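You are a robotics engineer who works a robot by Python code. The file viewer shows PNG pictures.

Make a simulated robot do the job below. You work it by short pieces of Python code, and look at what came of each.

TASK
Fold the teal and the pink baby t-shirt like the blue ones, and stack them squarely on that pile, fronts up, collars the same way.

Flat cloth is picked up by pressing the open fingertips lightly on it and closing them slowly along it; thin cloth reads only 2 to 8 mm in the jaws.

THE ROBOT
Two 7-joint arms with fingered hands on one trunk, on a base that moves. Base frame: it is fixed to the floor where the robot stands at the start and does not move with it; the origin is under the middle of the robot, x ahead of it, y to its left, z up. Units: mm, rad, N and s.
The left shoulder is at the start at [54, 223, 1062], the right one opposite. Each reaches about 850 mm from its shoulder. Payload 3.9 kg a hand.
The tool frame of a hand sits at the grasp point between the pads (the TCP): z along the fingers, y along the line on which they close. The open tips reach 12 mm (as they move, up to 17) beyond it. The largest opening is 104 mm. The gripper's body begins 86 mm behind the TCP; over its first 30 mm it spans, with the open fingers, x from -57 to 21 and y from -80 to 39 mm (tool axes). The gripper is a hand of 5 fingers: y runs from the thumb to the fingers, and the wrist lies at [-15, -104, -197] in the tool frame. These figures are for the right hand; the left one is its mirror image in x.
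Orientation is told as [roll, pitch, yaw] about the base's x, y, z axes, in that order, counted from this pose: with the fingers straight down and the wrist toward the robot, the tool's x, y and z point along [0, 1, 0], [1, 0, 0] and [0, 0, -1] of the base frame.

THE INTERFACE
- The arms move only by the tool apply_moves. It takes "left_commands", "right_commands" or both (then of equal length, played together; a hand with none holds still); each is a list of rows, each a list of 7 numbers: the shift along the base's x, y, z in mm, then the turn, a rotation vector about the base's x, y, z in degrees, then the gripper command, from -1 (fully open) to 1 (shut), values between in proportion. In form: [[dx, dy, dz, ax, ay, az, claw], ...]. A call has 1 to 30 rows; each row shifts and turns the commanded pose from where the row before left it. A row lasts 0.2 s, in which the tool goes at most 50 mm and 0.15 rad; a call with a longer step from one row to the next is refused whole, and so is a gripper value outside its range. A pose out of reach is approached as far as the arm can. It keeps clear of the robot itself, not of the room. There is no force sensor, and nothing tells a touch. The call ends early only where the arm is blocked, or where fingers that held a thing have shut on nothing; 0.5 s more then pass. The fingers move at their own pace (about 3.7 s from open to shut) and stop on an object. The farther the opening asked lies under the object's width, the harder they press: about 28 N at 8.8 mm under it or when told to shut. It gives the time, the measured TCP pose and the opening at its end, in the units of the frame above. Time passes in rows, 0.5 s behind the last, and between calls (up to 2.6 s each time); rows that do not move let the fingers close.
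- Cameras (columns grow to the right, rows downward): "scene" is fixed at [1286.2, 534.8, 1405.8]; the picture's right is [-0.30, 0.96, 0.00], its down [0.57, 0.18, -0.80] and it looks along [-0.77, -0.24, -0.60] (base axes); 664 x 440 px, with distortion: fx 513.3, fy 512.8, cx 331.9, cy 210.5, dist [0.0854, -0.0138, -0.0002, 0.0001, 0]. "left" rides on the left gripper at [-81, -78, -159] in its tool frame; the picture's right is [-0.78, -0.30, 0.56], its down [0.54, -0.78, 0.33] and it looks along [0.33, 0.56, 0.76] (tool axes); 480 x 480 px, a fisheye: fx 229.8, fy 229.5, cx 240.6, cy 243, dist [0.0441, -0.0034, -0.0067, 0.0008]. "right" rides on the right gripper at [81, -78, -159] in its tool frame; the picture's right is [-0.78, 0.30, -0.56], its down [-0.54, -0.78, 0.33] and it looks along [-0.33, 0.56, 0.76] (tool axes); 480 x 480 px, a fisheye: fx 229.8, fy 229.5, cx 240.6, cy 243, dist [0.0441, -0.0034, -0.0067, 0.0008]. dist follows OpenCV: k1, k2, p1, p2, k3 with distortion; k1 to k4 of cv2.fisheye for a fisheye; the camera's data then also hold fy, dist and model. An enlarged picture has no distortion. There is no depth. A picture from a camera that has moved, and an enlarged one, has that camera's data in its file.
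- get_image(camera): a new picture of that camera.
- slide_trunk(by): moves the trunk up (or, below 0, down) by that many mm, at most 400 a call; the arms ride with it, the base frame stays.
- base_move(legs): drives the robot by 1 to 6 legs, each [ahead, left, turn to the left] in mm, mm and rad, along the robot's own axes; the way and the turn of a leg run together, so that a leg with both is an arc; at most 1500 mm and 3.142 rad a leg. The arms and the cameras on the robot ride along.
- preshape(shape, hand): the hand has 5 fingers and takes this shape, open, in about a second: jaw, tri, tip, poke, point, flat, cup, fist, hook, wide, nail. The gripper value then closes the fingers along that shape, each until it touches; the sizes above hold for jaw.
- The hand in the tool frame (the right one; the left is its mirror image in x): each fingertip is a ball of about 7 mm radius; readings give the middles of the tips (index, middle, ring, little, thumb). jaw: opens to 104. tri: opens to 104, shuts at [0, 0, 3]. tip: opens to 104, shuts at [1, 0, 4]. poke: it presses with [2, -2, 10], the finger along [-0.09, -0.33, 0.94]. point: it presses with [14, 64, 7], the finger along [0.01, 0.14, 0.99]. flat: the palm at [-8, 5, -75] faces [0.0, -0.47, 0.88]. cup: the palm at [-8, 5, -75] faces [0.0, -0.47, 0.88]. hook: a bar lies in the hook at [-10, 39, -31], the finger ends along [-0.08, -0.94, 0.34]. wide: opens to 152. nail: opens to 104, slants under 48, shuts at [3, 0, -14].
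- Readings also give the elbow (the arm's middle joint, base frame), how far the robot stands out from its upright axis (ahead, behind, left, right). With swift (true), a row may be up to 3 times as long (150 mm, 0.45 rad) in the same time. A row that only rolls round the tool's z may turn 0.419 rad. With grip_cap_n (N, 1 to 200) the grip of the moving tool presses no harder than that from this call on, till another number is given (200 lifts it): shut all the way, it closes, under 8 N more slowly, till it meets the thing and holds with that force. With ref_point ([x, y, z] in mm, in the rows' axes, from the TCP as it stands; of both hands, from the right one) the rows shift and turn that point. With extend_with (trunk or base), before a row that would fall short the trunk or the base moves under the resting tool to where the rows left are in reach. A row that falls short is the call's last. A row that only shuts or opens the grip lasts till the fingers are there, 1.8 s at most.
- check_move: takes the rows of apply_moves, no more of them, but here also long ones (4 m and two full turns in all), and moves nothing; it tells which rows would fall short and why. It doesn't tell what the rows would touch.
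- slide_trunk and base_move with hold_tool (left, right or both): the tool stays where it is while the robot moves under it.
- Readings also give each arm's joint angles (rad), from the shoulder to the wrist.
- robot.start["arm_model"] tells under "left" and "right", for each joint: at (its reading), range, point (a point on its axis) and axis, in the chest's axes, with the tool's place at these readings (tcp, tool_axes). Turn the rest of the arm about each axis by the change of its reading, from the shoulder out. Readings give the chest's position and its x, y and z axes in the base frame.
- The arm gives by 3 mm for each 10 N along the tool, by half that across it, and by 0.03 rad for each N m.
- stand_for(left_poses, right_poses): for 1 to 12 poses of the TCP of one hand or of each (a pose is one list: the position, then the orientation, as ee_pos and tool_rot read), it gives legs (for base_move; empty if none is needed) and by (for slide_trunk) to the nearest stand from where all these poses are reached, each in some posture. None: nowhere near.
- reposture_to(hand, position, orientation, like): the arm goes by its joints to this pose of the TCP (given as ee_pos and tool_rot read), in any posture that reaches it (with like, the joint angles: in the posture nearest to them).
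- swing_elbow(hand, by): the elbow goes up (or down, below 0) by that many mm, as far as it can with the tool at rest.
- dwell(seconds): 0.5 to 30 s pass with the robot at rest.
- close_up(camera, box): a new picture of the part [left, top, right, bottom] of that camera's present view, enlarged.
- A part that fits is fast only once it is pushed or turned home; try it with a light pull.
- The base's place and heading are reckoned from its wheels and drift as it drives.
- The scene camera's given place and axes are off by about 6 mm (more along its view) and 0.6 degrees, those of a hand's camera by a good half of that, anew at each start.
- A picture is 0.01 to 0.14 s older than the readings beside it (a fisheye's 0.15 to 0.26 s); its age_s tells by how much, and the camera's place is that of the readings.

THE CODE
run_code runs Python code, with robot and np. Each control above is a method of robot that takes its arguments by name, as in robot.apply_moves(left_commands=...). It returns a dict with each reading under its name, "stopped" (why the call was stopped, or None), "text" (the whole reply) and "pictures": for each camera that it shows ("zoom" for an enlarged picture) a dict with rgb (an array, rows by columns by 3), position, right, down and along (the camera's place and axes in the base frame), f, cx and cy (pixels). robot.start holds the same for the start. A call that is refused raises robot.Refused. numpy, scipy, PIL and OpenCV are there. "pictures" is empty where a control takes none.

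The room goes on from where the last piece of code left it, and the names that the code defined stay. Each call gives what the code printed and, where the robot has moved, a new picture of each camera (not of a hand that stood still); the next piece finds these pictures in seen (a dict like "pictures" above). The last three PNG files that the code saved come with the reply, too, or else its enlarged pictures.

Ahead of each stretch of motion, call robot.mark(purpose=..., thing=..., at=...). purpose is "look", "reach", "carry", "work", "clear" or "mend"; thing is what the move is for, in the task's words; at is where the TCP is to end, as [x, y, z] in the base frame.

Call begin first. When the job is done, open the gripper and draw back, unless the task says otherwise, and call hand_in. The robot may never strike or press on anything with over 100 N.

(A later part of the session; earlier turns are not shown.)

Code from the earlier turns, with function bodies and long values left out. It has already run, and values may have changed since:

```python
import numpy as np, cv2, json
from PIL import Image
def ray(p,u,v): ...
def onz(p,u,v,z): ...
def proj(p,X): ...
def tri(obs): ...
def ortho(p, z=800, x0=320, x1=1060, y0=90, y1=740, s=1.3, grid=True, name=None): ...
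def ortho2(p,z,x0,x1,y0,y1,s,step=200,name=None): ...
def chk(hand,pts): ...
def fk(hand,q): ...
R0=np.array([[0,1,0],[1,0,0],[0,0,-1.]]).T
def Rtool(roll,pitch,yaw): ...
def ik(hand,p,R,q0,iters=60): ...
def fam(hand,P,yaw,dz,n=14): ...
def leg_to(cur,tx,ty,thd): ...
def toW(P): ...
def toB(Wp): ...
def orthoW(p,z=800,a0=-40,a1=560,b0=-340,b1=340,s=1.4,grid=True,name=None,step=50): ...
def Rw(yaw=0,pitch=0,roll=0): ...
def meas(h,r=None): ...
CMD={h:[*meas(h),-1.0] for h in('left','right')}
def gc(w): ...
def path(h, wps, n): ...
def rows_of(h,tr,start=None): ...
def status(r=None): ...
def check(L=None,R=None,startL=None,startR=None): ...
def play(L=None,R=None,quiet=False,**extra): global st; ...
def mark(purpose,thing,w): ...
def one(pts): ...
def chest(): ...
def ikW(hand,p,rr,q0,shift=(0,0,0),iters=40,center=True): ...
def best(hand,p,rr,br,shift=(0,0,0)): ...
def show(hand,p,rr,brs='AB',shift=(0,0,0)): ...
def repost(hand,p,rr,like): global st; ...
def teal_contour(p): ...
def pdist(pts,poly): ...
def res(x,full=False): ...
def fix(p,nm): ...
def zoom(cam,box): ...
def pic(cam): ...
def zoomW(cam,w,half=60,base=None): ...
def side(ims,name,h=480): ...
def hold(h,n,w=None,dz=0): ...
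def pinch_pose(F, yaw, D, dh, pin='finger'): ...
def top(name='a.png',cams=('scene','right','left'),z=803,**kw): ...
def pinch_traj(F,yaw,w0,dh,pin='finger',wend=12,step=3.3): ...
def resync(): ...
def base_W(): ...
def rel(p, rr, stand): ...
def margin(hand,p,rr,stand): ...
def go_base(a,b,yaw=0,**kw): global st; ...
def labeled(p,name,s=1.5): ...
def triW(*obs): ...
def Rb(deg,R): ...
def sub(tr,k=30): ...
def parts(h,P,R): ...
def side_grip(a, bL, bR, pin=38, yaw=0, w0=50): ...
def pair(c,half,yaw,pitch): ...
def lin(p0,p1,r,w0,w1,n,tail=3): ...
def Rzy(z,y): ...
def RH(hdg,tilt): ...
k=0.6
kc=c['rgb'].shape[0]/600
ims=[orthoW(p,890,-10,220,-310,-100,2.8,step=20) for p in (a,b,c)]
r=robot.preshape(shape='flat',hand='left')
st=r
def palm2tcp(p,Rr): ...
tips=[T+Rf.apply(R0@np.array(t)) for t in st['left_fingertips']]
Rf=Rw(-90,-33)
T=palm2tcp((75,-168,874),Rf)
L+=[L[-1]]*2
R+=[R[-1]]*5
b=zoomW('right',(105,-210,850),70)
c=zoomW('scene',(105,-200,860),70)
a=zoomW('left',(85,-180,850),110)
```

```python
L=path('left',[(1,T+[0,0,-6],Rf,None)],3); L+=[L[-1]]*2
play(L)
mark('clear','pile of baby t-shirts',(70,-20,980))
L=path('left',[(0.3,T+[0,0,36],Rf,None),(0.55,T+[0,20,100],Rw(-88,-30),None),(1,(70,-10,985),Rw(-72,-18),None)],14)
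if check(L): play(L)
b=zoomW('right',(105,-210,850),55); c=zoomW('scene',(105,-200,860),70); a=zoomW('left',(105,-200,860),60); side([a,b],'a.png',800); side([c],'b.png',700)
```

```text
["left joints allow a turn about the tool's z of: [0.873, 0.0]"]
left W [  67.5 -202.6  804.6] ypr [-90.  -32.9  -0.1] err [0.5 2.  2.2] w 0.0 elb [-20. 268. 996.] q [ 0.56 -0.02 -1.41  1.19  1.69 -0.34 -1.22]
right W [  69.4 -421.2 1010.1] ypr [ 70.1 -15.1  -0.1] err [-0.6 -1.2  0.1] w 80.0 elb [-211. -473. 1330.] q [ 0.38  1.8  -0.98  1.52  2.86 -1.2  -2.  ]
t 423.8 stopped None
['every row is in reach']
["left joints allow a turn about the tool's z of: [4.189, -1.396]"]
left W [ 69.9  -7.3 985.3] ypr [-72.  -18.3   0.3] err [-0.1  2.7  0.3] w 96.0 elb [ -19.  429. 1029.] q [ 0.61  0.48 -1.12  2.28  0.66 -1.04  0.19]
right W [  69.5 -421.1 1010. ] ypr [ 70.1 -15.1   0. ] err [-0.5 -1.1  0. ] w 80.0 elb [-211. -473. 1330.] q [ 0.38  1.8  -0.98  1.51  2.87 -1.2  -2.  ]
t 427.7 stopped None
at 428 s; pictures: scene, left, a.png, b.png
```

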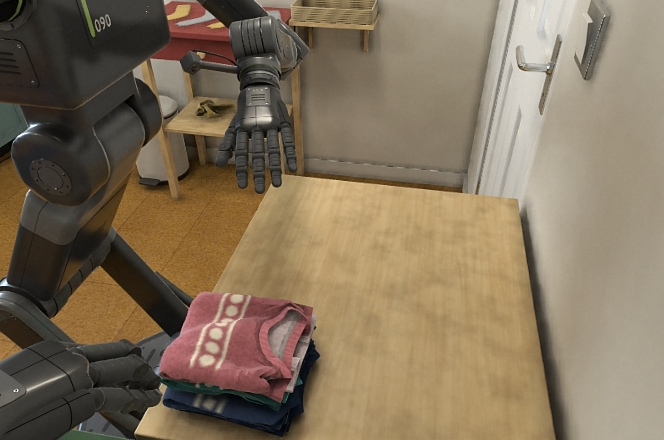

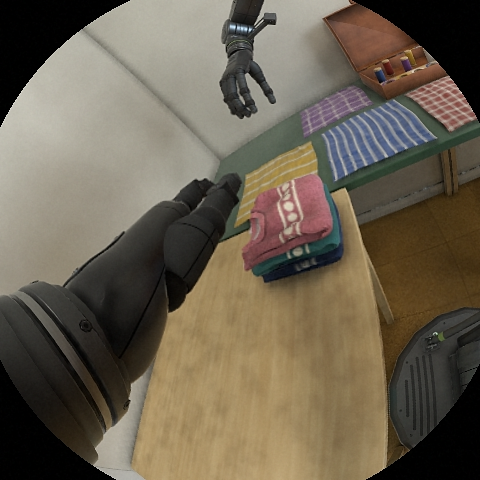

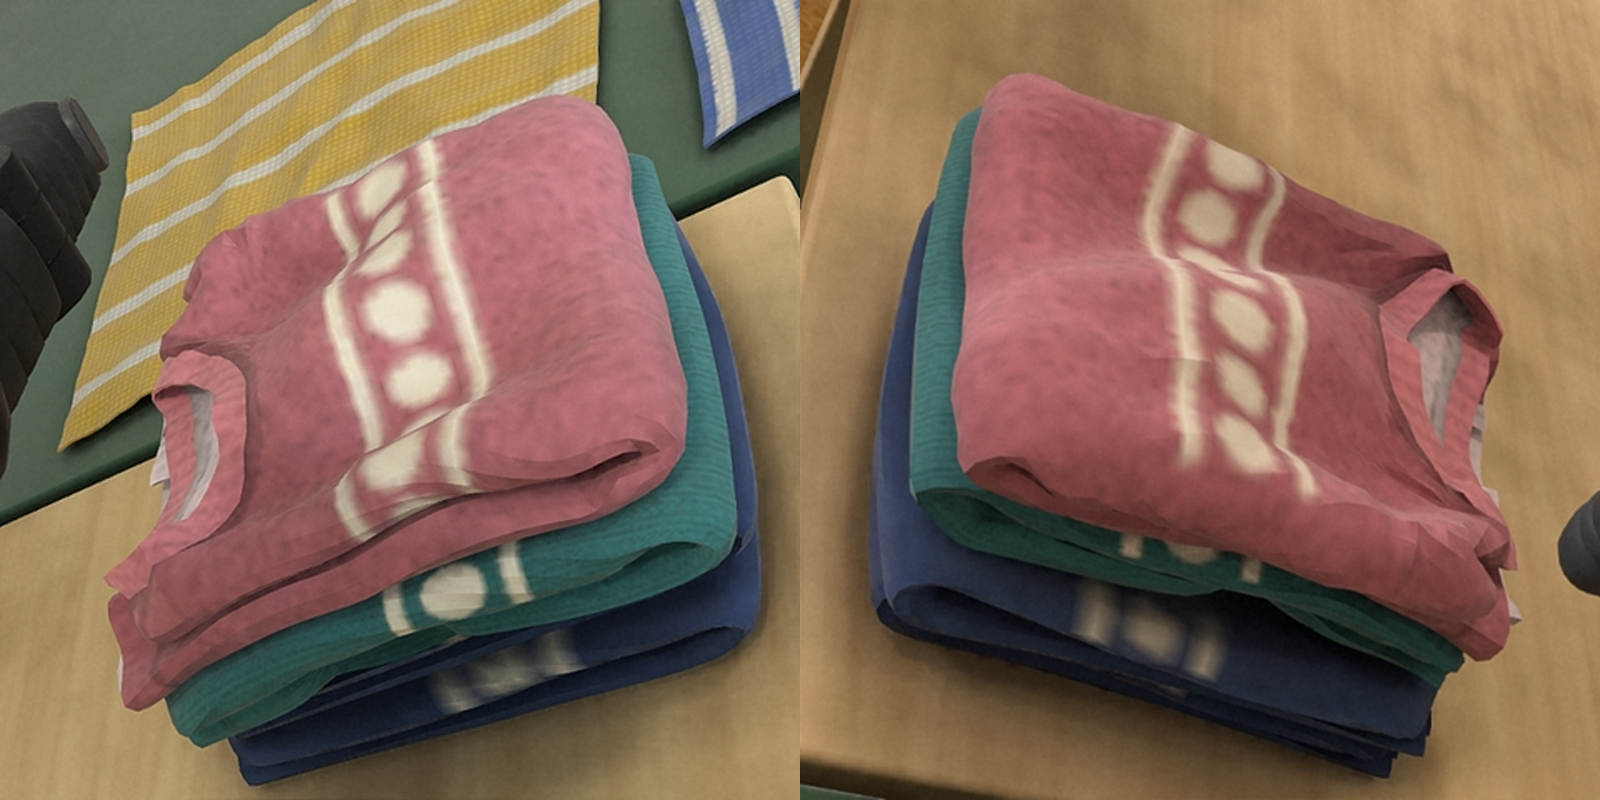

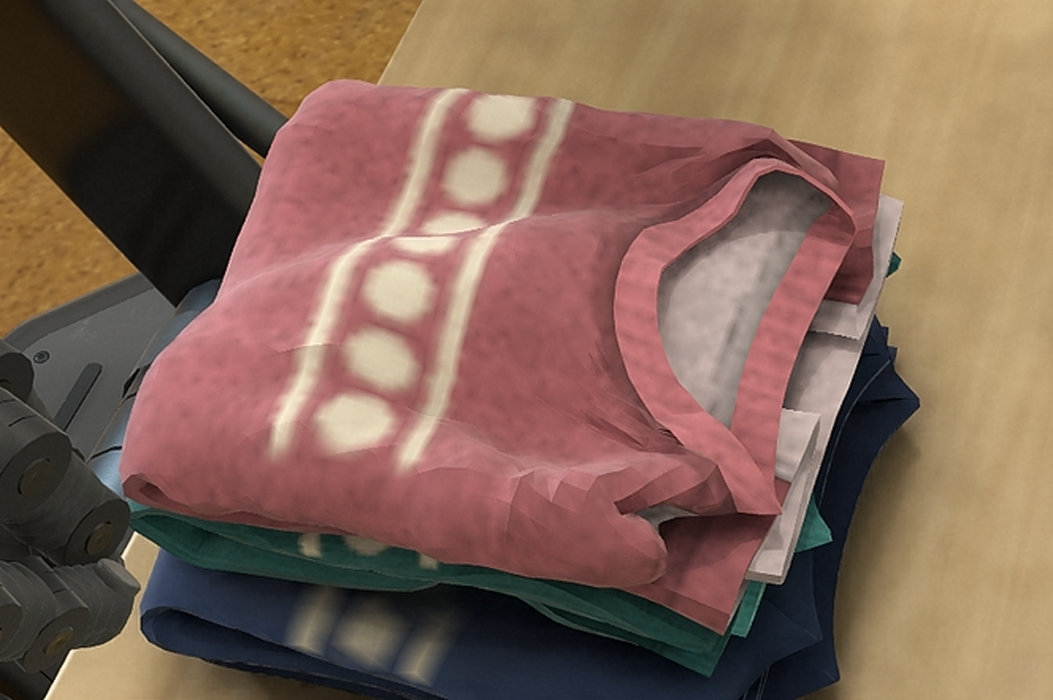

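```python
k=0.6; kc=c['rgb'].shape[0]/700
print('near stripe R end',triW((b,387*k,462*k),(c,278*kc,456*kc)))
print('far stripe R end',triW((b,510*k,495*k),(c,403*kc,467*kc)))
print('near stripe L',triW((b,382*k,127*k),(c,450*kc,92*kc)))
print('dot mid',triW((a,397*k,313*k),(b,440*k,318*k),(c,398*kc,290*kc)))
print('pink hem R',triW((b,678*k,660*k),(c,727*kc,633*kc)))
print('pink hem L',triW((a,130*k,708*k),(c,885*kc,160*kc)))
print('pink fold R',triW((b,168*k,470*k),(c,124*kc,484*kc)))
print('pink fold L',triW((a,680*k,455*k),(b,205*k,82*k)))
print('teal fold R',triW((b,118*k,495*k),(c,130*kc,512*kc)))
print('teal hem R',triW((b,640*k,682*k),(c,712*kc,673*kc)))
print('blue fold R',triW((b,92*k,602*k),(c,143*kc,617*kc)))
ims=[orthoW(p,882,-10,220,-310,-100,2.8,step=20) for p in (a,b,c)]
Image.fromarray(np.hstack(ims)).save('t.png')
s0=robot.start['pictures']['scene']['rgb']; side([s0,pic('scene')],'a.png',560)
```

```text
near stripe R end (array([  71.4, -266.3,  891.8]), [3.6, 3.6])
far stripe R end (array([ 102.6, -265.5,  894.7]), [4.0, 4.0])
near stripe L (array([  67.3, -145.3,  890. ]), [2.6, 2.6])
dot mid (array([  82.9, -208.9,  887.2]), [3.2, 4.9, 6.0])
pink hem R (array([ 178.8, -269.3,  857.1]), [4.4, 4.4])
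pink hem L (array([ 180.2, -120.2,  864.7]), [0.9, 0.9])
pink fold R (array([  29. , -269. ,  870.4]), [4.9, 4.9])
pink fold L (array([  23.7, -138.1,  869.6]), [1.1, 1.1])
teal fold R (array([  24.1, -264.6,  851.3]), [5.0, 5.0])
teal hem R (array([ 174.7, -271. ,  843.3]), [3.7, 3.7])
blue fold R (array([  28.4, -277.7,  826.7]), [5.5, 5.5])
at 428 s; pictures: t.png, a.png
```

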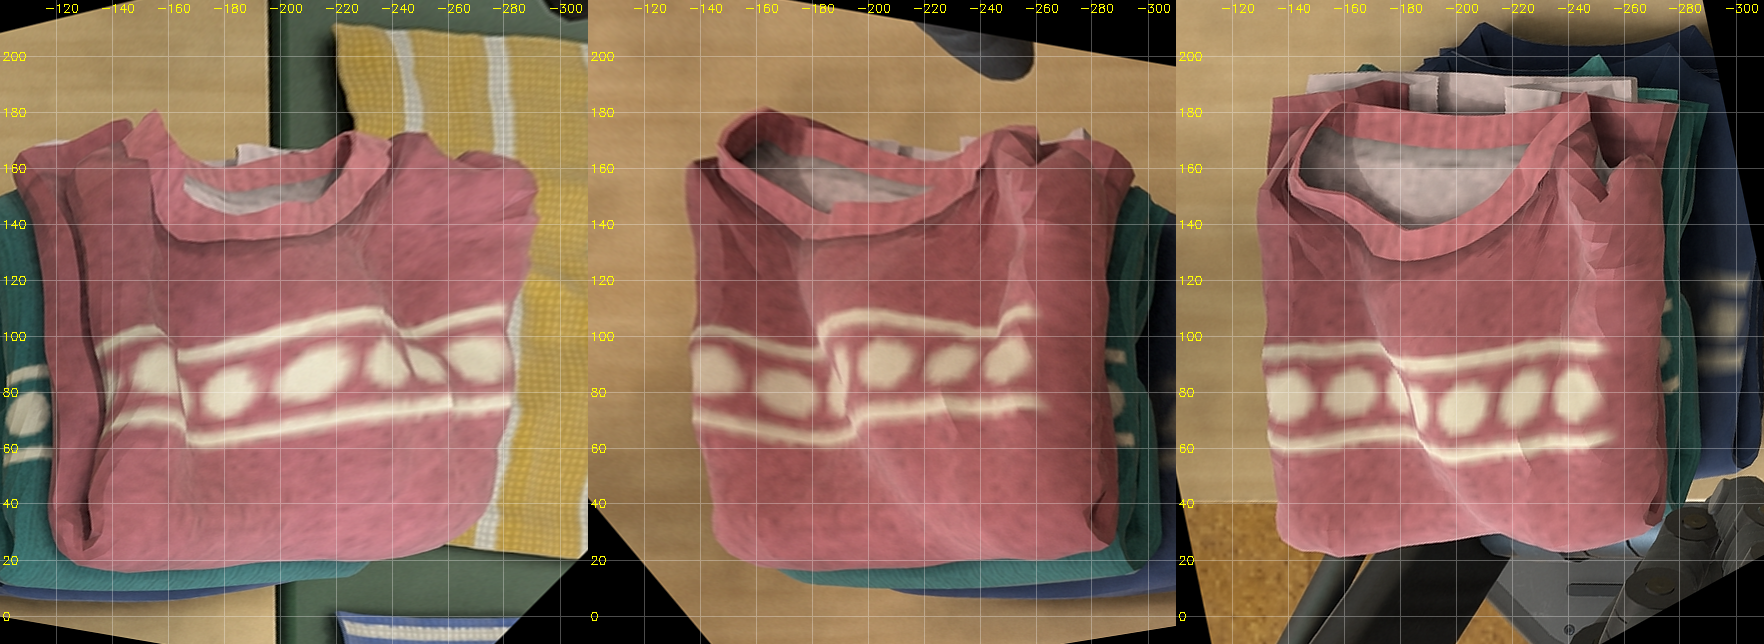

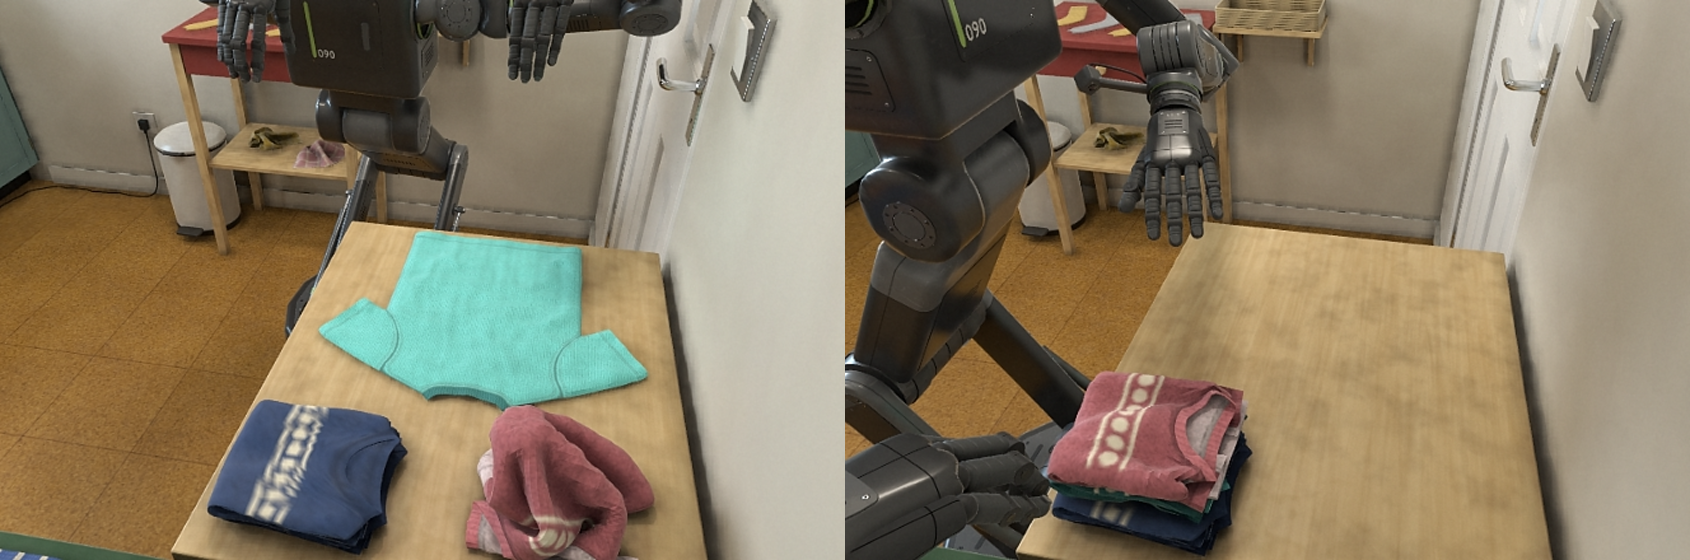

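Request:
hand_in()

```text
Handed in.
```

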